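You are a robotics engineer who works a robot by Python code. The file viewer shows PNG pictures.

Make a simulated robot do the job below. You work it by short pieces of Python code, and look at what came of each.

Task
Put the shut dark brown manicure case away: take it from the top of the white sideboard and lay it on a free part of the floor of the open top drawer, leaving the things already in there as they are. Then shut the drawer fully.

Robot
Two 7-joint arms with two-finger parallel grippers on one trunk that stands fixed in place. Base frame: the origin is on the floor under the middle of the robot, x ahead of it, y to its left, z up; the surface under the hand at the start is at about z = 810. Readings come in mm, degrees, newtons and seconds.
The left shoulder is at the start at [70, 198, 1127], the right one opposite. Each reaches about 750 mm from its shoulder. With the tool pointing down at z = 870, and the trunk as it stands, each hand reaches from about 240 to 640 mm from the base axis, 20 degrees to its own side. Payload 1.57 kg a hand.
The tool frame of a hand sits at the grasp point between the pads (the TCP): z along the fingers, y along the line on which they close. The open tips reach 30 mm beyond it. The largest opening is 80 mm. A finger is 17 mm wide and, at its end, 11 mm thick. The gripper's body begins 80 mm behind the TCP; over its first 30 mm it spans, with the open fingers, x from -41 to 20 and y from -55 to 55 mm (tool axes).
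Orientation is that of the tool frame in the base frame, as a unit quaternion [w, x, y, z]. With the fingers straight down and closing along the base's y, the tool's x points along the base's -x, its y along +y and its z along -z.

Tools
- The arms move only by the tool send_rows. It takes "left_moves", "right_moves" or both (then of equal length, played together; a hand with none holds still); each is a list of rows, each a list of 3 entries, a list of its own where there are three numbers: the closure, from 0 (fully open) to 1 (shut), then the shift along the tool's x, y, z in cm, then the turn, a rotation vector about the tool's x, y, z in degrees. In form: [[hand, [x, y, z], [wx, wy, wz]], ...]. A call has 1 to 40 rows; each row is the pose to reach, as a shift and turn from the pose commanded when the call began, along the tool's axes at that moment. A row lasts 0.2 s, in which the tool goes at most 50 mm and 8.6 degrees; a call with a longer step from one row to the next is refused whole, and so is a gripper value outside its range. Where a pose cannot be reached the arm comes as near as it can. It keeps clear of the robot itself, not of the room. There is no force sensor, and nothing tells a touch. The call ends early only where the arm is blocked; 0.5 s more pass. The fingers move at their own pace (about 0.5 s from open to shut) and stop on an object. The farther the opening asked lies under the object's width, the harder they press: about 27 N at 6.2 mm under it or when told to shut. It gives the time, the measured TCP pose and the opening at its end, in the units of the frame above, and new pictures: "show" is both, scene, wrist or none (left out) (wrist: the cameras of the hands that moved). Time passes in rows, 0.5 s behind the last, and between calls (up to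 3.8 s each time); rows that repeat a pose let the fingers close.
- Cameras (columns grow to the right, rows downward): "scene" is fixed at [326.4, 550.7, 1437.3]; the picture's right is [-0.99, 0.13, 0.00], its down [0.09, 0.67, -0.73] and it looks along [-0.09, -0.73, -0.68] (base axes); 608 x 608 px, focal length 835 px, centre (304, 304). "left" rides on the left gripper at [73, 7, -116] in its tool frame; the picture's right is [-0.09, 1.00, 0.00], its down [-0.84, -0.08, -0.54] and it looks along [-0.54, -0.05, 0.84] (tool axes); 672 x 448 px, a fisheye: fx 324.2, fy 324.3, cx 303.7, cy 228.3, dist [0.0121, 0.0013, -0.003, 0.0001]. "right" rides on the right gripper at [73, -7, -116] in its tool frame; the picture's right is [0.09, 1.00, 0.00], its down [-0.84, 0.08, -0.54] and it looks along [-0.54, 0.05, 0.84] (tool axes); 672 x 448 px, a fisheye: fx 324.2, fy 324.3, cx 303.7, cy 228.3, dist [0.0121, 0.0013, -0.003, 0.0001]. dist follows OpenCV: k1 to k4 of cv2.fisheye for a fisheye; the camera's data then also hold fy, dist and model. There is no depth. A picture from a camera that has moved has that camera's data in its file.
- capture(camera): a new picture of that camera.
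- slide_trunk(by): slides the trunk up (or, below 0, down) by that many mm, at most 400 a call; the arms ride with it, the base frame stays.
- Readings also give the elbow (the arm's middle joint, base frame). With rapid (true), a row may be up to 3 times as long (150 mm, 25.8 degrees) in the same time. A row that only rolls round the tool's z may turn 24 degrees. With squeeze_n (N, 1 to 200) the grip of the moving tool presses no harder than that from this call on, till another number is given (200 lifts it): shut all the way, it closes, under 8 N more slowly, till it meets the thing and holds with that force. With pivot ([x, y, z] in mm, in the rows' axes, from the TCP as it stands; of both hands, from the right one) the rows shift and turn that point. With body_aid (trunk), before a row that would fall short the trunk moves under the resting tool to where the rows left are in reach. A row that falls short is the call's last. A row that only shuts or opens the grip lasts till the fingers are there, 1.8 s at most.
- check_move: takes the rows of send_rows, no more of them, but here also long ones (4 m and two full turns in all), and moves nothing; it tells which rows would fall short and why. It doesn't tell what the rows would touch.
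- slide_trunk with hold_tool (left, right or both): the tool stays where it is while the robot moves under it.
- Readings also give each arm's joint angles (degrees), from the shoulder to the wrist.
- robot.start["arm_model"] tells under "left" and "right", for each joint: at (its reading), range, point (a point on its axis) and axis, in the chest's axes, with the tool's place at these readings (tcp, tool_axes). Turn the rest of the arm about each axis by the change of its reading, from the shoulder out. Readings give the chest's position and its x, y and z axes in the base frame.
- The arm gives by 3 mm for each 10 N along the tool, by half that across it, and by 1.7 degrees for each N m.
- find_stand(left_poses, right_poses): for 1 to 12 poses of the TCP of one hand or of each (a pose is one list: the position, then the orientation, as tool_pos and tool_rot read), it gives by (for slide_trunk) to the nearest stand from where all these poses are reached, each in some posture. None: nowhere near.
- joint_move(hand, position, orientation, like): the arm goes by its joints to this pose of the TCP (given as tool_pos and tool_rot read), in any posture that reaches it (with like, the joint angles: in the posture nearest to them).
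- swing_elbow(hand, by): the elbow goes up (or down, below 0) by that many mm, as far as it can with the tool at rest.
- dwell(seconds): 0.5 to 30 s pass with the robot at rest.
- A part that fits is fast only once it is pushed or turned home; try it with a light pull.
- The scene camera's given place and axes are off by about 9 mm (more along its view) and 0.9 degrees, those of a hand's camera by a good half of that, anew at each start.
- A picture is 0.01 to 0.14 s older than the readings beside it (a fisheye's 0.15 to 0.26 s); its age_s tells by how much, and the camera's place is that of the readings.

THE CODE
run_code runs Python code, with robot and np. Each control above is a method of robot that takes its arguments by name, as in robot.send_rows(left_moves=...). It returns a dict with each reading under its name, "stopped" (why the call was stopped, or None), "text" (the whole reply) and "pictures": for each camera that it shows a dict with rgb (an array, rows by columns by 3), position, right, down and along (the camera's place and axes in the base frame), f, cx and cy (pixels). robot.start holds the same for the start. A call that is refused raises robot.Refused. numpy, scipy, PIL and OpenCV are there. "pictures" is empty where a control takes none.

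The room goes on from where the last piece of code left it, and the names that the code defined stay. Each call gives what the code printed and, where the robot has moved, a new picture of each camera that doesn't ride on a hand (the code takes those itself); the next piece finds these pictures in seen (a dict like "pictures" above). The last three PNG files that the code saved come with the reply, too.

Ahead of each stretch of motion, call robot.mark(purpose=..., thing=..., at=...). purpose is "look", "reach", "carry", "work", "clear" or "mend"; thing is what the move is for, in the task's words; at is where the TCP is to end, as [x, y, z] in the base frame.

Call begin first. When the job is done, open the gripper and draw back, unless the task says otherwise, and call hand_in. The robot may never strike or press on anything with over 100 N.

Request:
begin()

```text
The code runs in /workdir/runs/start0.
t: 0.0
left_tool_pos: [431.3, -28.8, 1193.5]
left_tool_rot: [0.0, -0.001, 1.0, 0.0]
left_grip_width: 79.9
left_joint angles: [123.8, 4.2, -77.3, 66.4, 117.6, -115.2, 72.5]
left_elbow: [273.5, 188.4, 1271.6]
right_tool_pos: [318.9, -413.0, 1090.6]
right_tool_rot: [-0.001, 0.0, 1.0, 0.001]
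right_grip_width: 80.0
right_joint angles: [30.9, 124.0, -12.2, 116.4, 126.1, -95.8, 15.3]
right_elbow: [23.2, -408.6, 1256.9]
trunk travel left (down, up): [-700.0, 240.0]
chest position: [2.2, -1.3, 1126.3]
chest axes: [[1.0, 0.0002, -0.002], [-0.0002, 1.0, 0.0014], [0.002, -0.0014, 1.0]]
at 0 s; pictures: scene
```

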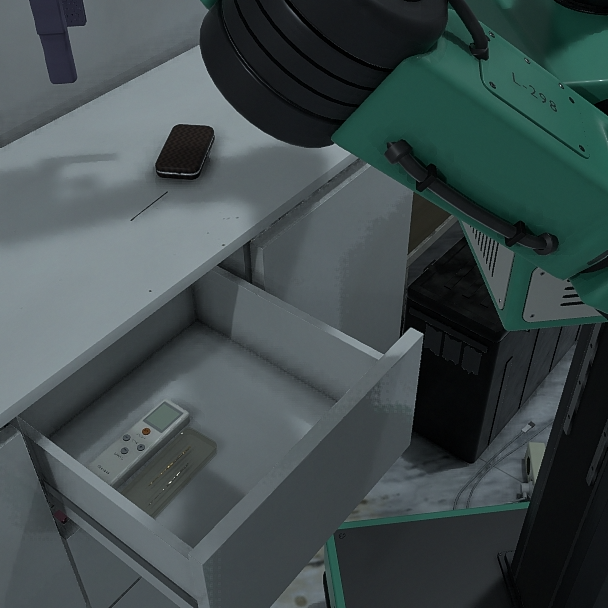

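```python
from PIL import Image
import json
print({k:v for k,v in robot.start.items() if k not in ('pictures','text')})
P={}
for c in ['scene','left','right']:
    r=robot.capture(camera=c)
    p=r['pictures'][c]
    P[c]=p
    print(c,{k:v for k,v in p.items() if k!='rgb'})
    im=Image.fromarray(p['rgb'])
    im.resize((im.width*2,im.height*2),Image.LANCZOS).save(f'{c}0.png')
```

```text
{'stopped': None, 't': 0.0, 'left_tool_pos': [431.3, -28.8, 1193.5], 'left_tool_rot': [0.0, -0.001, 1.0, 0.0], 'left_grip_width': 79.9, 'left_joint angles': [123.8, 4.2, -77.3, 66.4, 117.6, -115.2, 72.5], 'left_elbow': [273.5, 188.4, 1271.6], 'right_tool_pos': [318.9, -413.0, 1090.6], 'right_tool_rot': [-0.001, 0.0, 1.0, 0.001], 'right_grip_width': 80.0, 'right_joint angles': [30.9, 124.0, -12.2, 116.4, 126.1, -95.8, 15.3], 'right_elbow': [23.2, -408.6, 1256.9], 'trunk travel left (down, up)': [-700.0, 240.0], 'chest position': [2.2, -1.3, 1126.3], 'chest axes': [[1.0, 0.0002, -0.002], [-0.0002, 1.0, 0.0014], [0.002, -0.0014, 1.0]], 'arm_model': {'left': {'at': [123.85, 4.17, -77.31, 66.4, 117.64, -115.15, 72.51], 'range': [[-66.0, 170.0], [-23.0, 147.0], [-147.0, 147.0], [2.0, 144.0], [-164.0, 164.0], [-115.0, 115.0], [-172.0, 172.0]], 'point': [[67.8, 135.1, 0.2], [67.8, 200.0, 0.2], [129.8, 205.5, 41.9], [272.7, 191.3, 145.5], [319.3, 125.3, 196.2], [426.9, -24.5, 279.2], [427.1, -24.6, 224.2]], 'axis': [[0.0, -1.0, 0.0014], [-0.5586, 0.0012, 0.8294], [-0.8272, -0.0734, -0.5571], [0.5582, -0.2202, -0.7999], [-0.2726, 0.8619, -0.4275], [-0.9532, -0.3024, -0.0019], [-0.0027, 0.002, 1.0]], 'slides': [False, False, False, False, False, False, False], 'tcp': [427.5, -24.9, 69.2], 'tool_axes': [[-1.0, -0.0019, -0.0027], [-0.0019, 1.0, -0.002], [0.0027, -0.002, -1.0]]}, 'right': {'at': [30.92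, 124.05, -12.16, 116.36, 126.12, -95.84, 15.27], 'range': [[-66.0, 170.0], [-23.0, 147.0], [-147.0, 147.0], [2.0, 144.0], [-164.0, 164.0], [-115.0, 115.0], [-172.0, 172.0]], 'point': [[67.8, -131.9, 0.6], [67.8, -196.8, 0.7], [46.2, -258.8, 36.8], [21.5, -406.9, 130.7], [113.2, -405.0, 156.6], [314.4, -409.5, 176.9], [314.6, -409.6, 121.9]], 'axis': [[0.0, -1.0, 0.0014], [-0.8569, -0.0007, -0.5155], [-0.2886, -0.8279, 0.4809], [-0.2371, 0.5485, 0.8018], [0.9593, 0.2624, 0.1042], [0.2636, -0.9646, 0.0026], [0.003, -0.0019, -1.0]], 'slides': [False, False, False, False, False, False, False], 'tcp': [315.0, -409.9, -33.1], 'tool_axes': [[-1.0, -0.0002, -0.003], [-0.0002, 1.0, -0.0019], [0.003, -0.0019, -1.0]]}}}
scene {'position': array([ 326.4,  550.7, 1437.3]), 'right': array([-0.9921,  0.1254,  0.    ]), 'down': array([ 0.0851,  0.673 , -0.7347]), 'along': array([-0.0921, -0.7289, -0.6784]), 'f': 835.2, 'cx': 304.0, 'cy': 304.0, 'age_s': 0.084}
left {'position': array([ 359.9,  -23. , 1308.8]), 'right': array([9.000e-02, 9.959e-01, 7.000e-04]), 'down': array([ 0.8377, -0.0761,  0.5407]), 'along': array([ 0.5385, -0.0481, -0.8412]), 'f': 324.2, 'cx': 303.7, 'cy': 228.3, 'fy': 324.3, 'dist': array([ 0.0121,  0.0013, -0.003 ,  0.0001]), 'model': 'fisheye', 'age_s': 0.183}
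right {'position': array([ 246.3, -420. , 1206.3]), 'right': array([-0.0918,  0.9958,  0.001 ]), 'down': array([0.8381, 0.0767, 0.5401]), 'along': array([ 0.5377,  0.0504, -0.8416]), 'f': 324.2, 'cx': 303.7, 'cy': 228.3, 'fy': 324.3, 'dist': array([ 0.0121,  0.0013, -0.003 ,  0.0001]), 'model': 'fisheye', 'age_s': 0.176}
at 0 s; pictures: scene0.png, left0.png, right0.png
```

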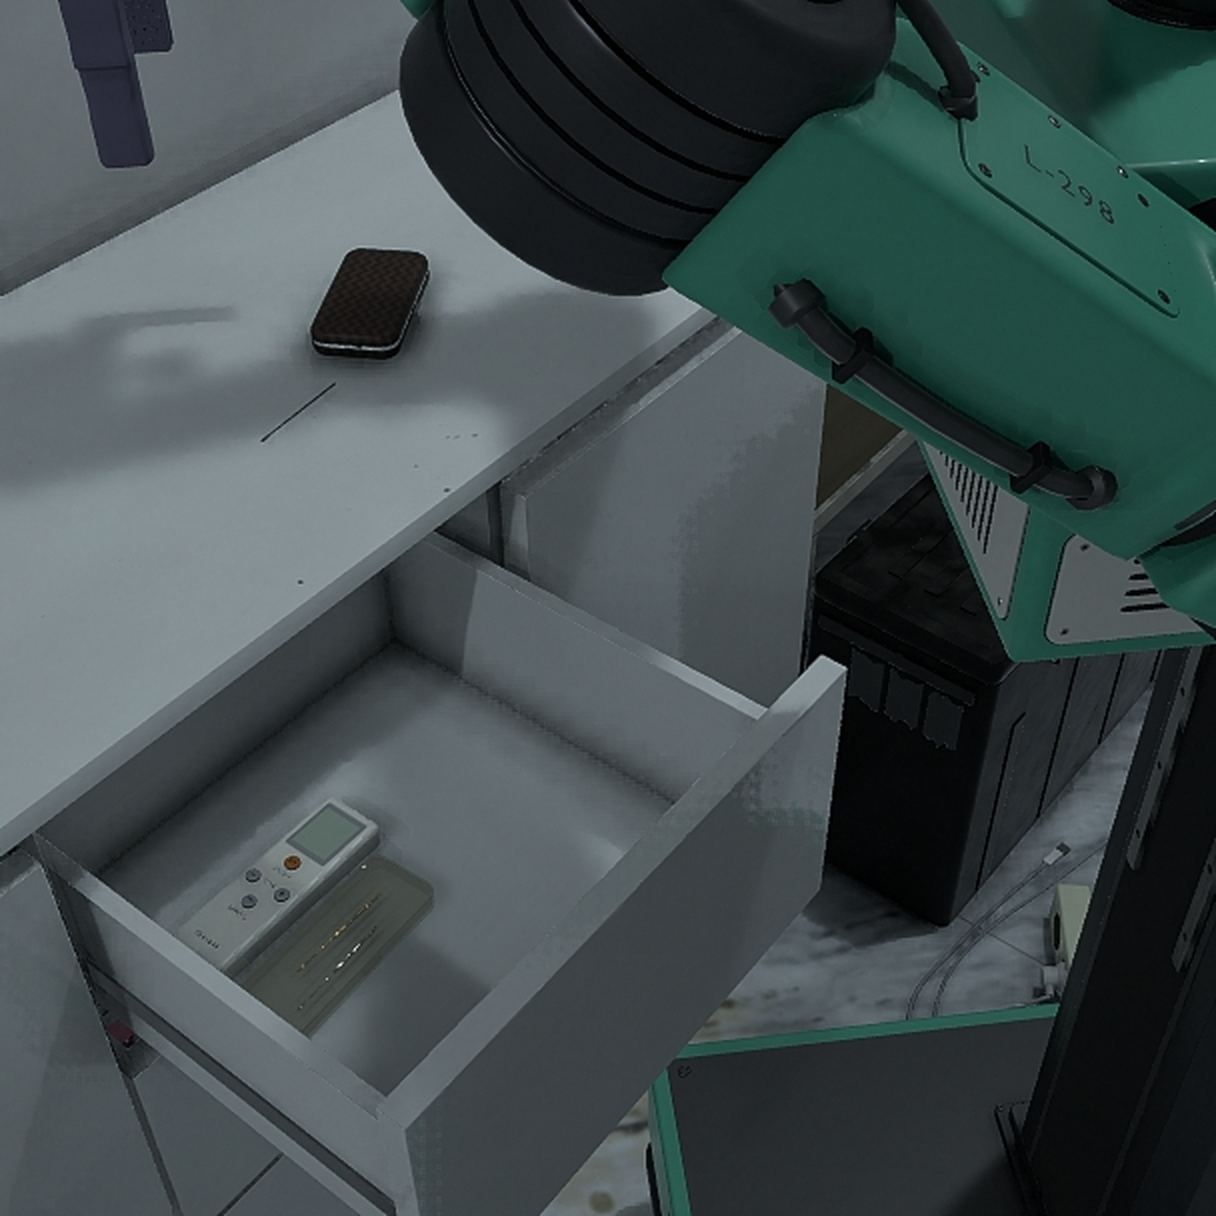

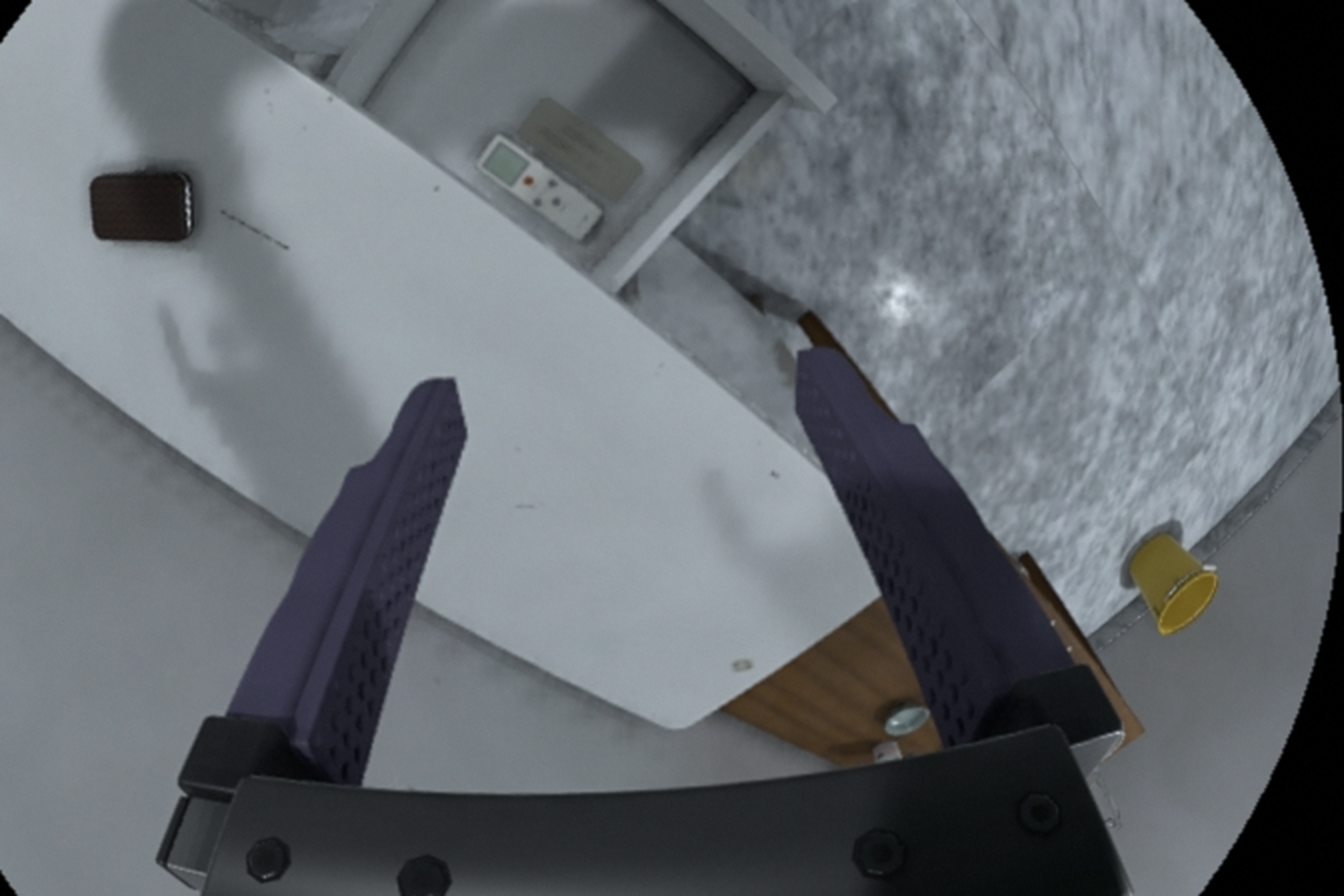

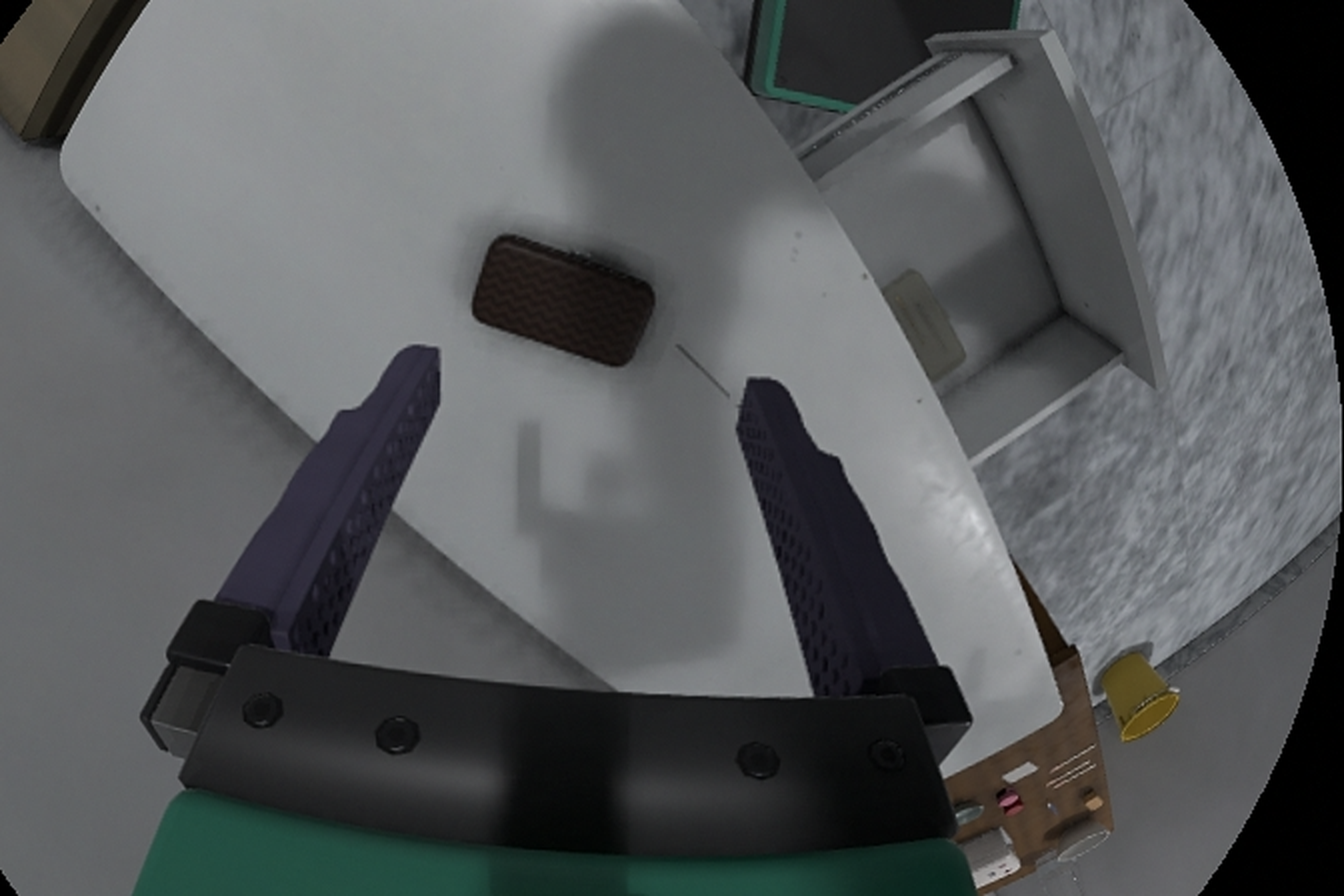

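```python
import cv2
from scipy.spatial.transform import Rotation as Rot
from PIL import ImageDraw
def Rcam(p): return np.stack([p['right'],p['down'],p['along']],1)
def ray(p,u,v):
    if p.get('model')=='fisheye':
        K=np.array([[p['f'],0,p['cx']],[0,p['fy'],p['cy']],[0,0,1.]])
        xd=np.array([(u-p['cx'])/p['f'],(v-p['cy'])/p['fy']]); td=np.linalg.norm(xd); t=td; k=p['dist']
        for i in range(20):
            t-= (t*(1+k[0]*t**2+k[1]*t**4+k[2]*t**6+k[3]*t**8)-td)/(1+3*k[0]*t**2+5*k[1]*t**4+7*k[2]*t**6+9*k[3]*t**8)
        d=np.array([*(xd/max(td,1e-9)*np.sin(t)),np.cos(t)])
    else:
        d=np.array([(u-p['cx'])/p['f'],(v-p['cy'])/p['f'],1])
    d=Rcam(p)@d
    return d/np.linalg.norm(d)
def proj(p,X):
    d=Rcam(p).T@(np.array(X,float)-p['position'])
    if p.get('model')=='fisheye':
        r=np.hypot(d[0],d[1]); t=np.arctan2(r,d[2]); k=p['dist']
        td=t*(1+k[0]*t**2+k[1]*t**4+k[2]*t**6+k[3]*t**8)
        return np.array([p['cx']+p['f']*td*d[0]/r,p['cy']+p['fy']*td*d[1]/r])
    return np.array([p['cx']+p['f']*d[0]/d[2],p['cy']+p['f']*d[1]/d[2]])
def onz(p,u,v,z):
    d=ray(p,u,v); return p['position']+d*(z-p['position'][2])/d[2]
def tri(obs):
    A=np.zeros((3,3));b=np.zeros(3)
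    for p,u,v in obs:
        d=ray(p,u,v);M=np.eye(3)-np.outer(d,d);A+=M;b+=M@p['position']
    X=np.linalg.solve(A,b)
    return X,[np.round(proj(p,X)-[u,v],1) for p,u,v in obs]
def crop(p,box,s,name,gain=1.0,gamma=1.0,grid=20,pts=None):
    x0,y0,x1,y1=box
    a=p['rgb'][y0:y1,x0:x1].astype(float)/255
    a=np.clip((a*gain)**gamma,0,1)
    im=Image.fromarray((a*255).astype(np.uint8)).resize(((x1-x0)*s,(y1-y0)*s),Image.BICUBIC)
    d=ImageDraw.Draw(im)
    if grid:
        for x in range((x0//grid+1)*grid,x1,grid):
            X=(x-x0+.5)*s; d.line([X,0,X,8],fill=(255,255,0)); d.text((X+2,8),str(x),fill=(255,255,0))
            for y in range((y0//grid+1)*grid,y1,grid):
                Y=(y-y0+.5)*s; d.ellipse([X-1,Y-1,X+1,Y+1],fill=(255,255,0))
        for y in range((y0//grid+1)*grid,y1,grid):
            Y=(y-y0+.5)*s; d.line([0,Y,8,Y],fill=(255,255,0)); d.text((10,Y-5),str(y),fill=(255,255,0))
    if pts is not None:
        for q in pts:
            X=(q[0]-x0+.5)*s;Y=(q[1]-y0+.5)*s
            d.line([X-5,Y,X+5,Y],fill=(255,0,0));d.line([X,Y-5,X,Y+5],fill=(255,0,0))
    im.save(name)
np.set_printoptions(precision=1,suppress=True)
crop(P['scene'],(110,100,270,260),7,'a.png',1.3,0.8)
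crop(P['left'],(30,30,230,150),6,'b.png',1.2,0.8)
crop(P['right'],(220,90,480,230),5,'c.png',1.3,0.8)
```

```text
at 0 s; pictures: a.png, b.png, c.png
```

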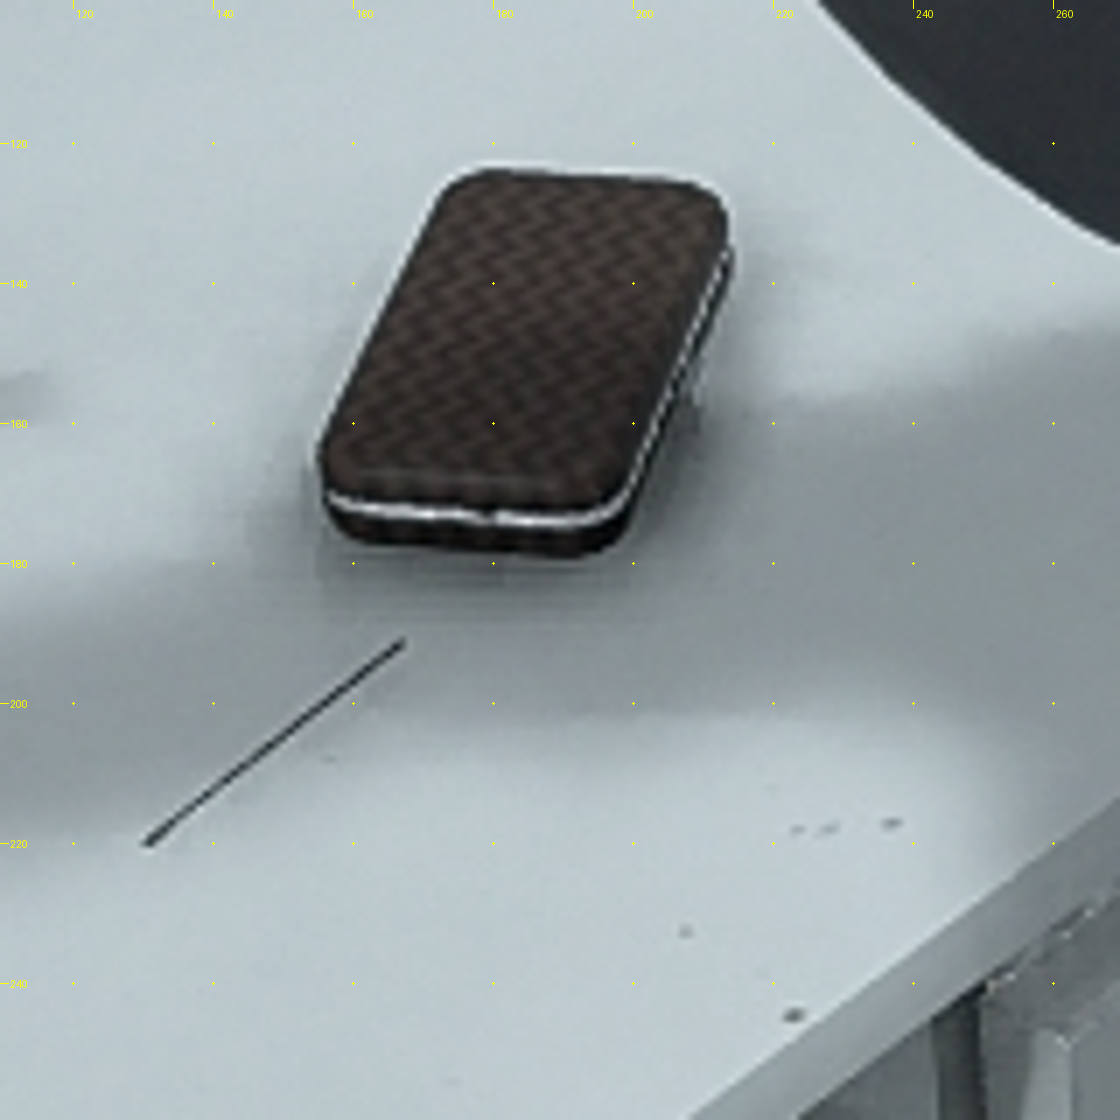

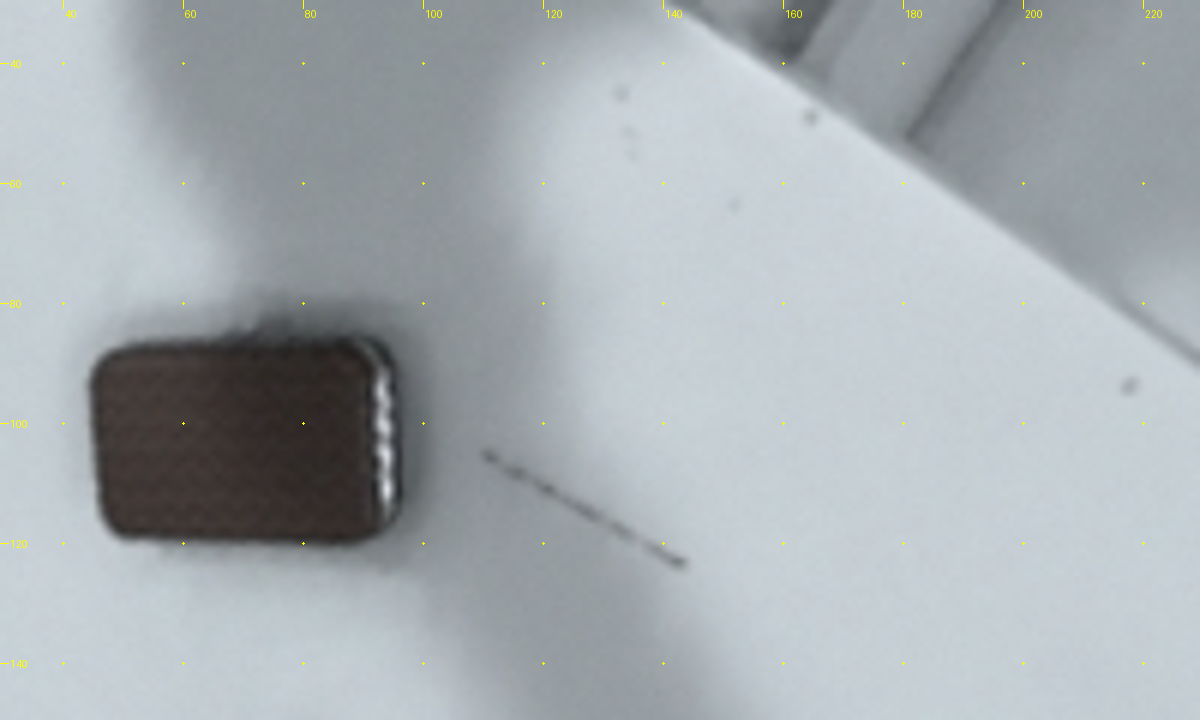

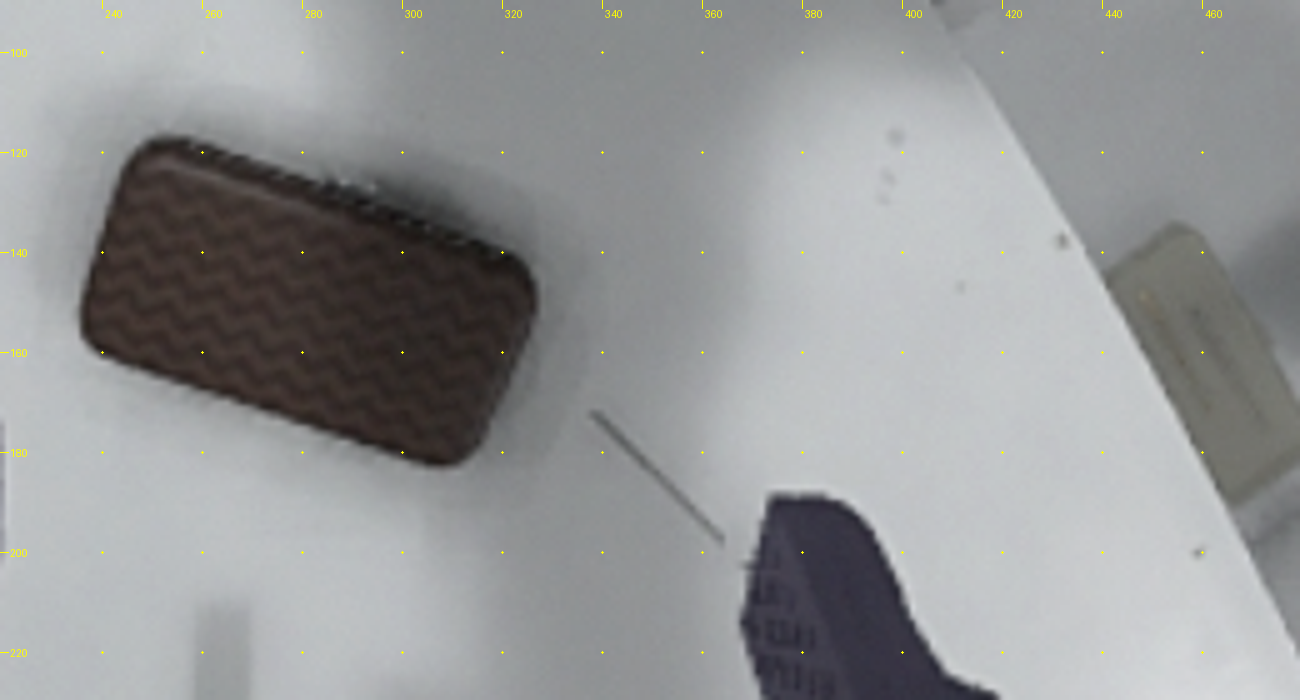

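```python
S,L,Rr=P['scene'],P['left'],P['right']
pts={'scrA':[(167.2,191.2),(110.3,105.2),(337.8,171.6)],
'scrB':[(130.2,220.2),(143.5,123.6),(364.3,198.0)],
'sp1':[(222.9,244.6),(164.6,49.0),(432.0,137.8)],
'sp2':[(207.5,232.6),(151.7,63.6),(411.8,146.8)],
'sp3':[(236.9,217.1),(132.9,45.0),(398.8,116.8)],
'sp4':[(150,290.6),(217.7,93.7),(459.2,200.0)]}
for k,v in pts.items():
    print(k,*tri([(c,*q) for c,q in zip((S,L,Rr),v)]))
    print('   LR',*tri([(c,*q) for c,q in zip((L,Rr),v[1:])]))
crop(S,(0,220,240,460),5,'a.png',1.5,0.8)
crop(S,(150,220,440,460),4,'b.png',1.5,0.8)
crop(S,(0,380,290,608),4,'c.png',1.5,0.8)
```

```text
scrA [ 399.3 -357.8  811.7] [array([-7.2,  0.2]), array([-2. , -1.3]), array([ 2.2, -4.6])]
   LR [ 405.1 -358.5  807.8] [array([-0.3,  1.4]), array([ 0.8, -1.7])]
scrB [ 444.8 -311.5  800. ] [array([-5.6,  2.7]), array([-3.8, -1.9]), array([ 2.3, -1.2])]
   LR [ 451.9 -311.5  789. ] [array([-0.1,  0.3]), array([ 0.1, -0.3])]
sp1 [ 334.1 -238.4  810. ] [array([-7.9,  1.3]), array([-2.4,  0.1]), array([ 3.2, -6.1])]
   LR [ 339.2 -237.8  806.1] [array([-0.5,  3. ]), array([ 1.7, -3.2])]
sp2 [ 351.3 -264.3  810.4] [array([-7.7,  0.9]), array([-2.2, -0.3]), array([ 2.9, -5.7])]
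   LR [ 356.6 -264.   806.8] [array([-0.4,  2.5]), array([ 1.4, -2.8])]
sp3 [ 313.6 -290.6  810.8] [array([-7.5,  0.9]), array([-1.8,  0. ]), array([ 2.8, -6.4])]
   LR [ 318.5 -290.4  808.1] [array([-0.4,  2.8]), array([ 1.6, -3.2])]
sp4 [ 420.5 -167.   809. ] [array([-8.8,  1.5]), array([-3.6, -0.4]), array([ 3.6, -4.9])]
   LR [ 427.4 -165.2  802.5] [array([-0.7,  2.9]), array([ 1.5, -2.7])]
at 0 s; pictures: a.png, b.png, c.png
```

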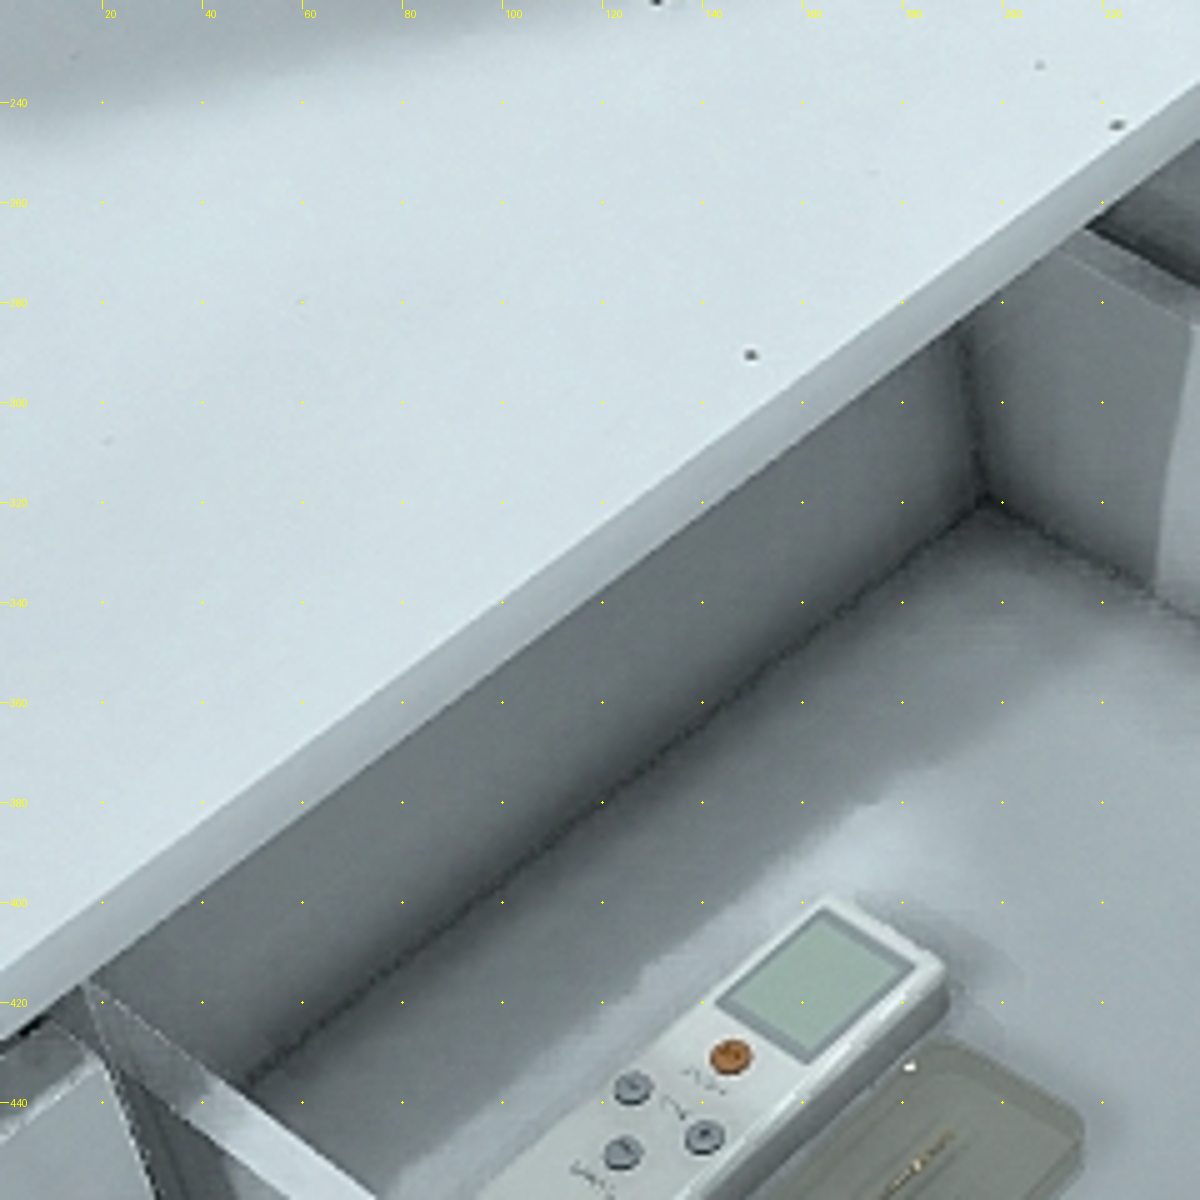

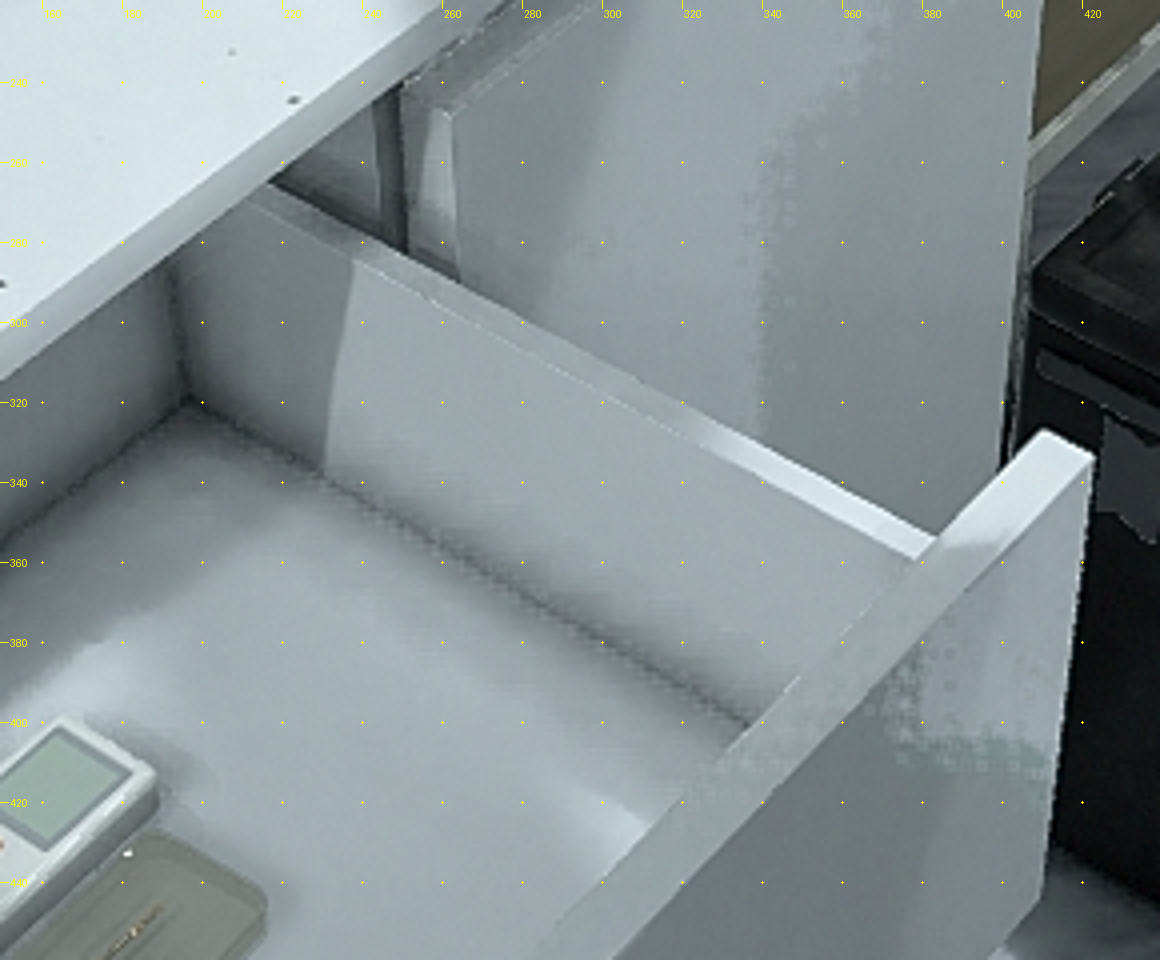

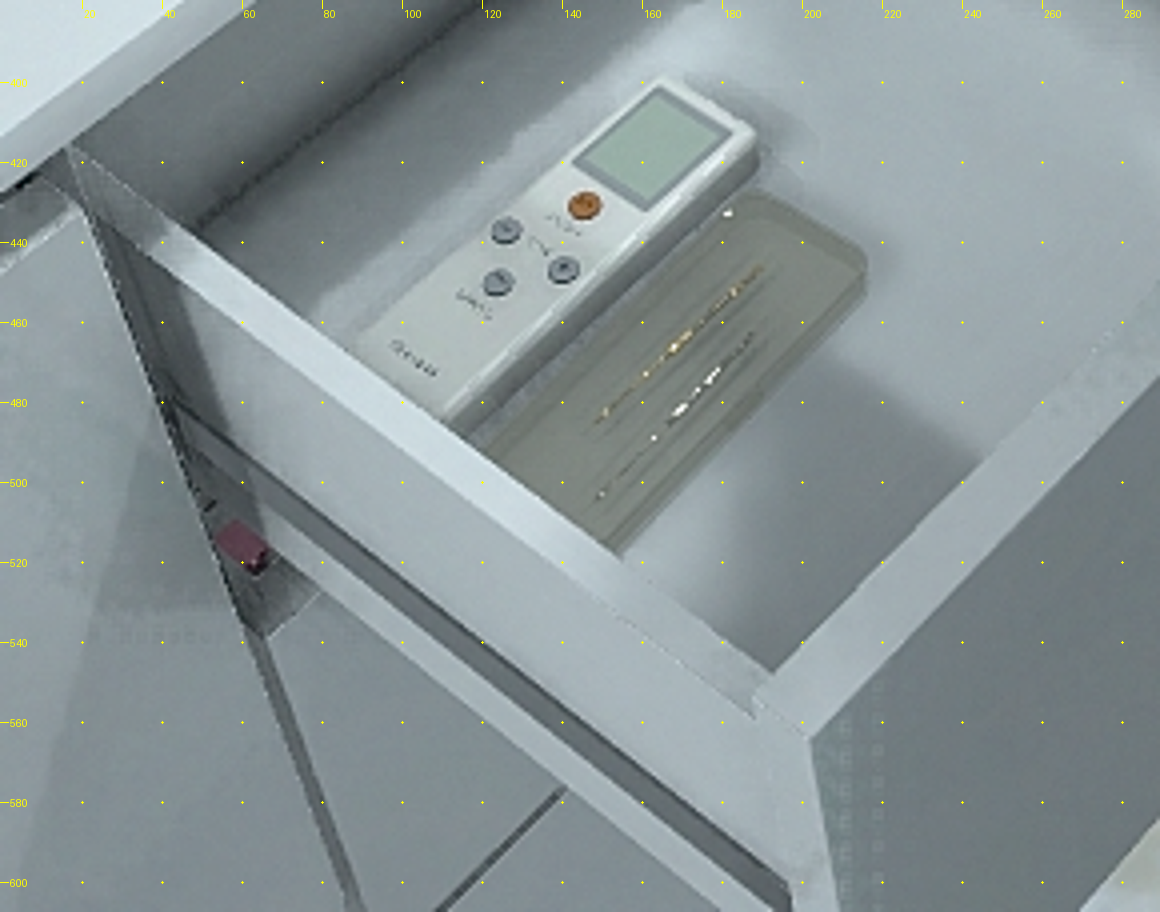

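```python
crop(L,(150,0,440,180),4,'a.png',1.3,0.8)
crop(Rr,(380,0,610,250),5,'b.png',1.5,0.8)
```

```text
at 0 s; pictures: a.png, b.png
```

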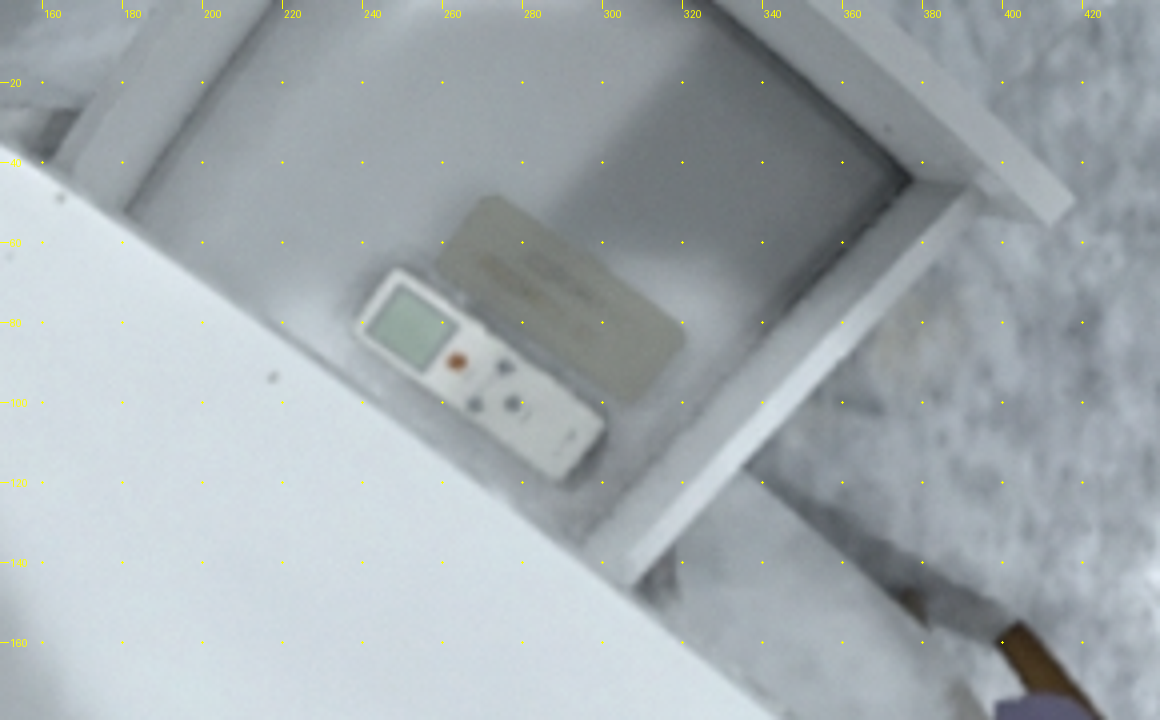

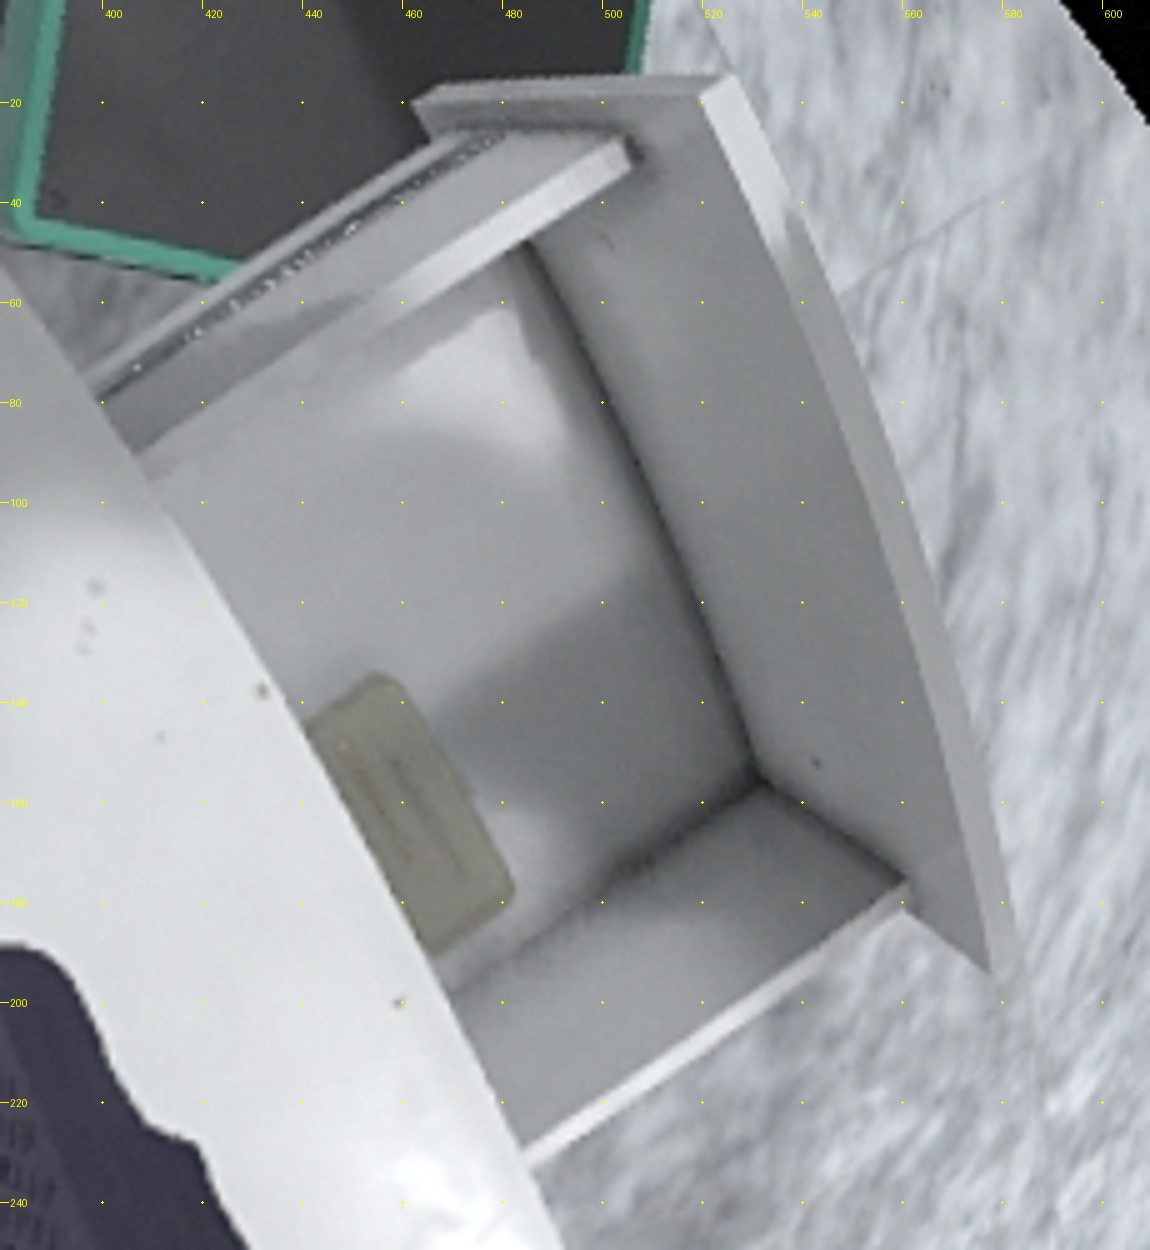

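```python
from scipy.optimize import least_squares
def adj(p,c):
    q=dict(p); R=Rot.from_rotvec(np.radians(c[3:6])).as_matrix()
    q['position']=p['position']+Rcam(p)@c[:3]
    M=Rcam(p)@R
    q['right'],q['down'],q['along']=M[:,0],M[:,1],M[:,2]
    return q
# furniture frame: a along the front (to +x,+y), b outward (drawer opens along +b)
names=dict(yaw=40,ztop=810,bedge=-390,bfo=-130,bfi=-148,aL=400,aR=50,zft=790,zfb=620,aiL=370,aiR=80,zfl=660,bback=-450,zside=760,tside=12,bdoor=-390,zunder=795)
keys=list(names)
def F(m,a,b,z):
    t=np.radians(m['yaw']); return np.array([a*np.cos(t)-b*np.sin(t),a*np.sin(t)+b*np.cos(t),z])
def toF(m,X):
    t=np.radians(m['yaw']); return np.array([X[0]*np.cos(t)+X[1]*np.sin(t),-X[0]*np.sin(t)+X[1]*np.cos(t),X[2]])
free={k:[(c,*q) for c,q in zip('SLR',v)] for k,v in pts.items()}
free['scrB']=free['scrB'][:2]
top=list(free)
free.update(ob=[('S',145.6,430.8),('L',263.7,89.8)],b1=[('S',126.1,437.1),('L',268.2,100.6)],b2=[('S',140.3,446.8),('L',275.6,91.2)],b3=[('S',124,450),('L',277.6,100.3)],spot=[('L',371.3,31.6),('R',542.8,152.2)])
corn=[(('aL','bfo','zft'),[('S',202,563.5),('L',418.3,49.2)]),
(('aL','bfi','zft'),[('S',188,555),('L',412,55.7),('R',577.5,194)]),
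(('aR','bfo','zft'),[('S',423,333),('R',526.5,14.5)]),
(('aR','bfi','zft'),[('S',410.5,326.5),('R',519.6,18.5)]),
(('aR','bfo','zfb'),[('S',410,443),('R',466.5,16.8)]),
(('aR','bfi','zfb'),[('R',461.5,20)]),
(('aiL','bfi','zfl'),[('L',377.5,44.5),('R',531.5,155.5)]),
(('aiR','bback','zfl'),[('S',196.5,319)]),
(('aiL','bfi','zside'),[('R',560.5,175.2),('L',391,46.5)]),
(('aiR','bfi','zside'),[('R',506.5,33)]),
]
# lines: (a,b,z) with None the free one
lines=[((None,'bedge','ztop'),[('S',0,413.5),('S',120,326),('S',239,236.5),('L',145,31.5),('L',229,91),('L',308,148),('L',344,179),('R',380,53),('R',440,144),('R',492,249)]),
(('aiR',None,'zfl'),[('S',260,355),('S',336,400),('L',181,52),('L',217,0)]),
(('aiR',None,'zside'),[('S',238,283.5),('S',378,359),('S',320,328),('R',485,47.5)]),
(('aiL',None,'zside'),[('S',193,547),('S',48,436.5),('S',120,492),('R',484.5,229)]),
(('aiL',None,'zfl'),[('R',471,197.5),('R',500,177)]),
((None,'bback','zfl'),[('S',50,436),('S',120,380)]),
((None,'bfi','zfl'),[('R',485,49),('R',512,103),('L',328,1)]),
((None,'bdoor','zft'),[('S',262,248),('S',297,221),('S',20,433.5),('S',0,447.5)]),
]
base={'S':S,'L':L,'R':Rr}
sig={'S':[5,5,8,.55,.55,.55],'L':[3,3,3,.35,.35,.35],'R':[3,3,3,.35,.35,.35]}
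fk=list(free)
def unpack(x):
    cams={c:adj(base[c],x[6*i:6*i+6]) for i,c in enumerate('SLR')}
    m=dict(zip(keys,x[18:18+len(keys)]))
    X=dict(zip(fk,x[18+len(keys):].reshape(-1,3)))
    return cams,m,X
def lineres(p,A,B,u,v):
    n=np.cross(A-p['position'],B-p['position']); n/=np.linalg.norm(n)
    return n@ray(p,u,v)*p['f']
def res(x):
    cams,m,X=unpack(x); r=[]
    for i,c in enumerate('SLR'): r+=list(x[6*i:6*i+6]/sig[c])
    for k in fk:
        for c,u,v in free[k]: r+=list((proj(cams[c],X[k])-[u,v])/0.5)
    for k in top: r.append((X[k][2]-m['ztop'])/0.3)
    for key,ob in corn:
        for c,u,v in ob: r+=list((proj(cams[c],F(m,*[m[k] for k in key]))-[u,v])/1.0)
    for key,ob in lines:
        A=F(m,*[m[k] if k else 0 for k in key]);B=F(m,*[m[k] if k else 100 for k in key])
        for c,u,v in ob: r.append(lineres(cams[c],A,B,u,v)/1.0)
    r+=[(m['tside']-12),(m['zunder']-795),(m['ztop']-810)/5]
    return np.array(r)
x0=np.r_[np.zeros(18),[names[k] for k in keys],np.ravel([tri([(base[c],u,v) for c,u,v in free[k]])[0] for k in fk])]
sol=least_squares(res,x0,loss='soft_l1')
cams,m,X=unpack(sol.x)
print(np.round(sol.x[:18].reshape(3,6),2).tolist()); print({k:round(v,1) for k,v in m.items()})
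for k in X: print(k,X[k],toF(m,X[k]))
print(res(sol.x))
```

```text
[[-3.29, 4.07, -4.32, -0.02, -0.36, 0.15], [-2.27, -0.84, 3.18, 0.14, 0.03, 0.15], [1.0, 0.18, -8.8, 0.46, 0.66, -0.34]]
{'yaw': np.float64(44.9), 'ztop': np.float64(810.7), 'bedge': np.float64(-396.7), 'bfo': np.float64(-151.9), 'bfi': np.float64(-169.1), 'aL': np.float64(380.5), 'aR': np.float64(13.6), 'zft': np.float64(767.5), 'zfb': np.float64(565.9), 'aiL': np.float64(354.4), 'aiR': np.float64(38.8), 'zfl': np.float64(603.7), 'bback': np.float64(-502.2), 'zside': np.float64(718.1), 'tside': np.float64(12.0), 'bdoor': np.float64(-397.8), 'zunder': np.float64(795.0)}
scrA [ 400.6 -354.   810.7] [  34.  -533.5  810.7]
scrB [ 446.4 -298.1  810.7] [ 105.9 -526.2  810.7]
sp1 [ 334.5 -233.9  810.7] [  72.  -401.8  810.7]
sp2 [ 351.9 -259.8  810.7] [  66.  -432.5  810.7]
sp3 [ 314.3 -286.6  810.7] [  20.5 -424.8  810.7]
sp4 [ 420.6 -161.7  810.7] [ 183.9 -411.4  810.7]
ob [ 449.6 -114.7  623.7] [ 237.6 -398.5  623.7]
b1 [ 473.4 -108.4  623.1] [ 259.  -410.9  623.1]
b2 [455.5 -90.5 624. ] [ 258.9 -385.6  624. ]
b3 [475.2 -88.7 623.3] [ 274.1 -398.2  623.3]
spot [345.1 104.7 666.5] [ 318.4 -169.4  666.5]
[-0.7  0.8 -0.5 -0.  -0.6  0.3 -0.8 -0.3  1.1  0.4  0.1  0.4  0.3  0.1
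 -2.9  1.3  1.9 -1.  -0.   0.2 -0.3 -0.7 -0.1  0.5  0.2 -0.5  0.5  0.2
  0.2  0.1 -0.   0.3 -0.  -0.   0.2  0.   0.2 -0.1 -0.3  0.2  0.3 -0.
  0.2  0.4 -0.1 -0.  -0.4  0.2 -0.4 -0.2  0.2 -0.2  0.1 -0.   0.   0.2
 -0.2 -0.  -0.  -0.3  0.1 -0.   0.   0.2 -0.1 -0.  -0.  -0.1  0.  -0.
 -0.   0.  -0.  -0.1  0.1  0.1  0.1  0.  -0.2  0.5 -0.6  0.2 -0.3 -1.7
 -1.2  0.7 -0.2  0.9  0.4 -0.  -0.2 -0.3  0.1  0.  -0.5  0.2 -0.6  0.1
  0.7 -0.1 -0.3  0.5  0.5 -0.6 -0.4 -0.9  0.6 -0.1  0.4 -0.4  1.  -1.8
  2.1 -0.8  0.4 -0.8  0.2 -0.5  0.5 -1.8 -0.1  0.9 -0.2  0.5 -0.3  0.5
  0.2 -0.5 -0.4 -0.2 -0.   0.   0.  -0.9  0.  -0.3  0.5  0.1 -0.4 -0.
  0.7 -0.6  0.5 -0.7 -0.7  0.2  1.2  0.   0.   0.1]
at 0 s; pictures: none, as the robot has not moved
```

```python
def Rq(q): return Rot.from_quat([q[1],q[2],q[3],q[0]]).as_matrix()
st=robot.start
for c,h,n in (('L','left','a.png'),('R','right','b.png')):
    T=np.array(st[h+'_tool_pos']);R=Rq(st[h+'_tool_rot'])
    pp=[proj(cams[c],T+R@np.array([sx*8.5,sy*40,z])) for sx in(1,-1) for sy in (1,-1) for z in (30,0,-30)]
    print(c,np.array(pp))
    crop(base[c],(150,150,500,340),4,n,1.8,0.7,pts=pp)
# case silhouettes
def sil(p,box,thr):
    x0,y0,x1,y1=box
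    g=cv2.resize(p['rgb'][y0:y1,x0:x1].astype(np.float32).mean(2),None,fx=6,fy=6,interpolation=cv2.INTER_CUBIC)
    mk=(g<thr).astype(np.uint8)
    n,l,s,_=cv2.connectedComponentsWithStats(mk); i=1+np.argmax(s[1:,4])
    big=[j for j in range(1,n) if s[j,4]>0.03*s[i,4]]
    ys,xs=np.nonzero(np.isin(l,big))
    h=cv2.convexHull(np.c_[xs,ys].astype(np.int32))[:,0]
    return (h+.5)/6-.5+[x0,y0]
H={'S':sil(S,(145,115,225,187),65),'L':sil(L,(35,75,105,128),80),'R':sil(Rr,(228,108,334,190),75)}
def casepts(c):
    cx,cy,yaw,Ln,W,Hh,rc=c; re=4
    out=[]
    for sx,sy,a0 in ((1,1,0),(-1,1,90),(-1,-1,180),(1,-1,270)):
        for a in np.radians(a0+np.linspace(0,90,8)):
            for e in np.radians([0,30,60,90]):
                rr=rc-re+re*np.cos(e)
                for z in (Hh-re+re*np.sin(e),re-re*np.sin(e)):
                    out.append([sx*(Ln/2-rc)+rr*np.cos(a),sy*(W/2-rc)+rr*np.sin(a),z])
    out=np.array(out)@Rot.from_euler('z',yaw,degrees=True).as_matrix().T+[cx,cy,m['ztop']]
    return out
dirs=np.array([[np.cos(a),np.sin(a)] for a in np.radians(np.arange(0,360,6))])
def cres(c,use):
    Xs=casepts(c); r=[]
    for p,h in use:
        q=np.array([proj(p,x) for x in Xs])
        r+=list((q@dirs.T).max(0)-(h@dirs.T).max(0))
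    return np.array(r)
s2=least_squares(cres,[365,-415,85,110,65,20,12],args=([(cams[k],H[k]) for k in 'SLR'],),loss='soft_l1')
case=s2.x; print(case,np.std(s2.fun))
```

```text
L [[390.1 171.4]
 [407.4 200.3]
 [431.5 243.2]
 [226.3 185.5]
 [211.7 216.5]
 [191.6 261.9]
 [389.1 202.3]
 [404.5 235.2]
 [425.  281.7]
 [233.1 215.2]
 [221.  249.8]
 [205.2 297.9]]
R [[375.3 190.7]
 [388.1 219.7]
 [405.3 260.5]
 [223.9 177. ]
 [209.7 204.1]
 [190.5 243.2]
 [369.  218.1]
 [379.7 250. ]
 [393.5 293.2]
 [224.3 205.6]
 [211.5 236.1]
 [194.8 278.2]]
[ 373.9 -428.2   77.6  119.1   66.2   19.    20.3] 1.0190685379441122
at 0 s; pictures: a.png, b.png
```

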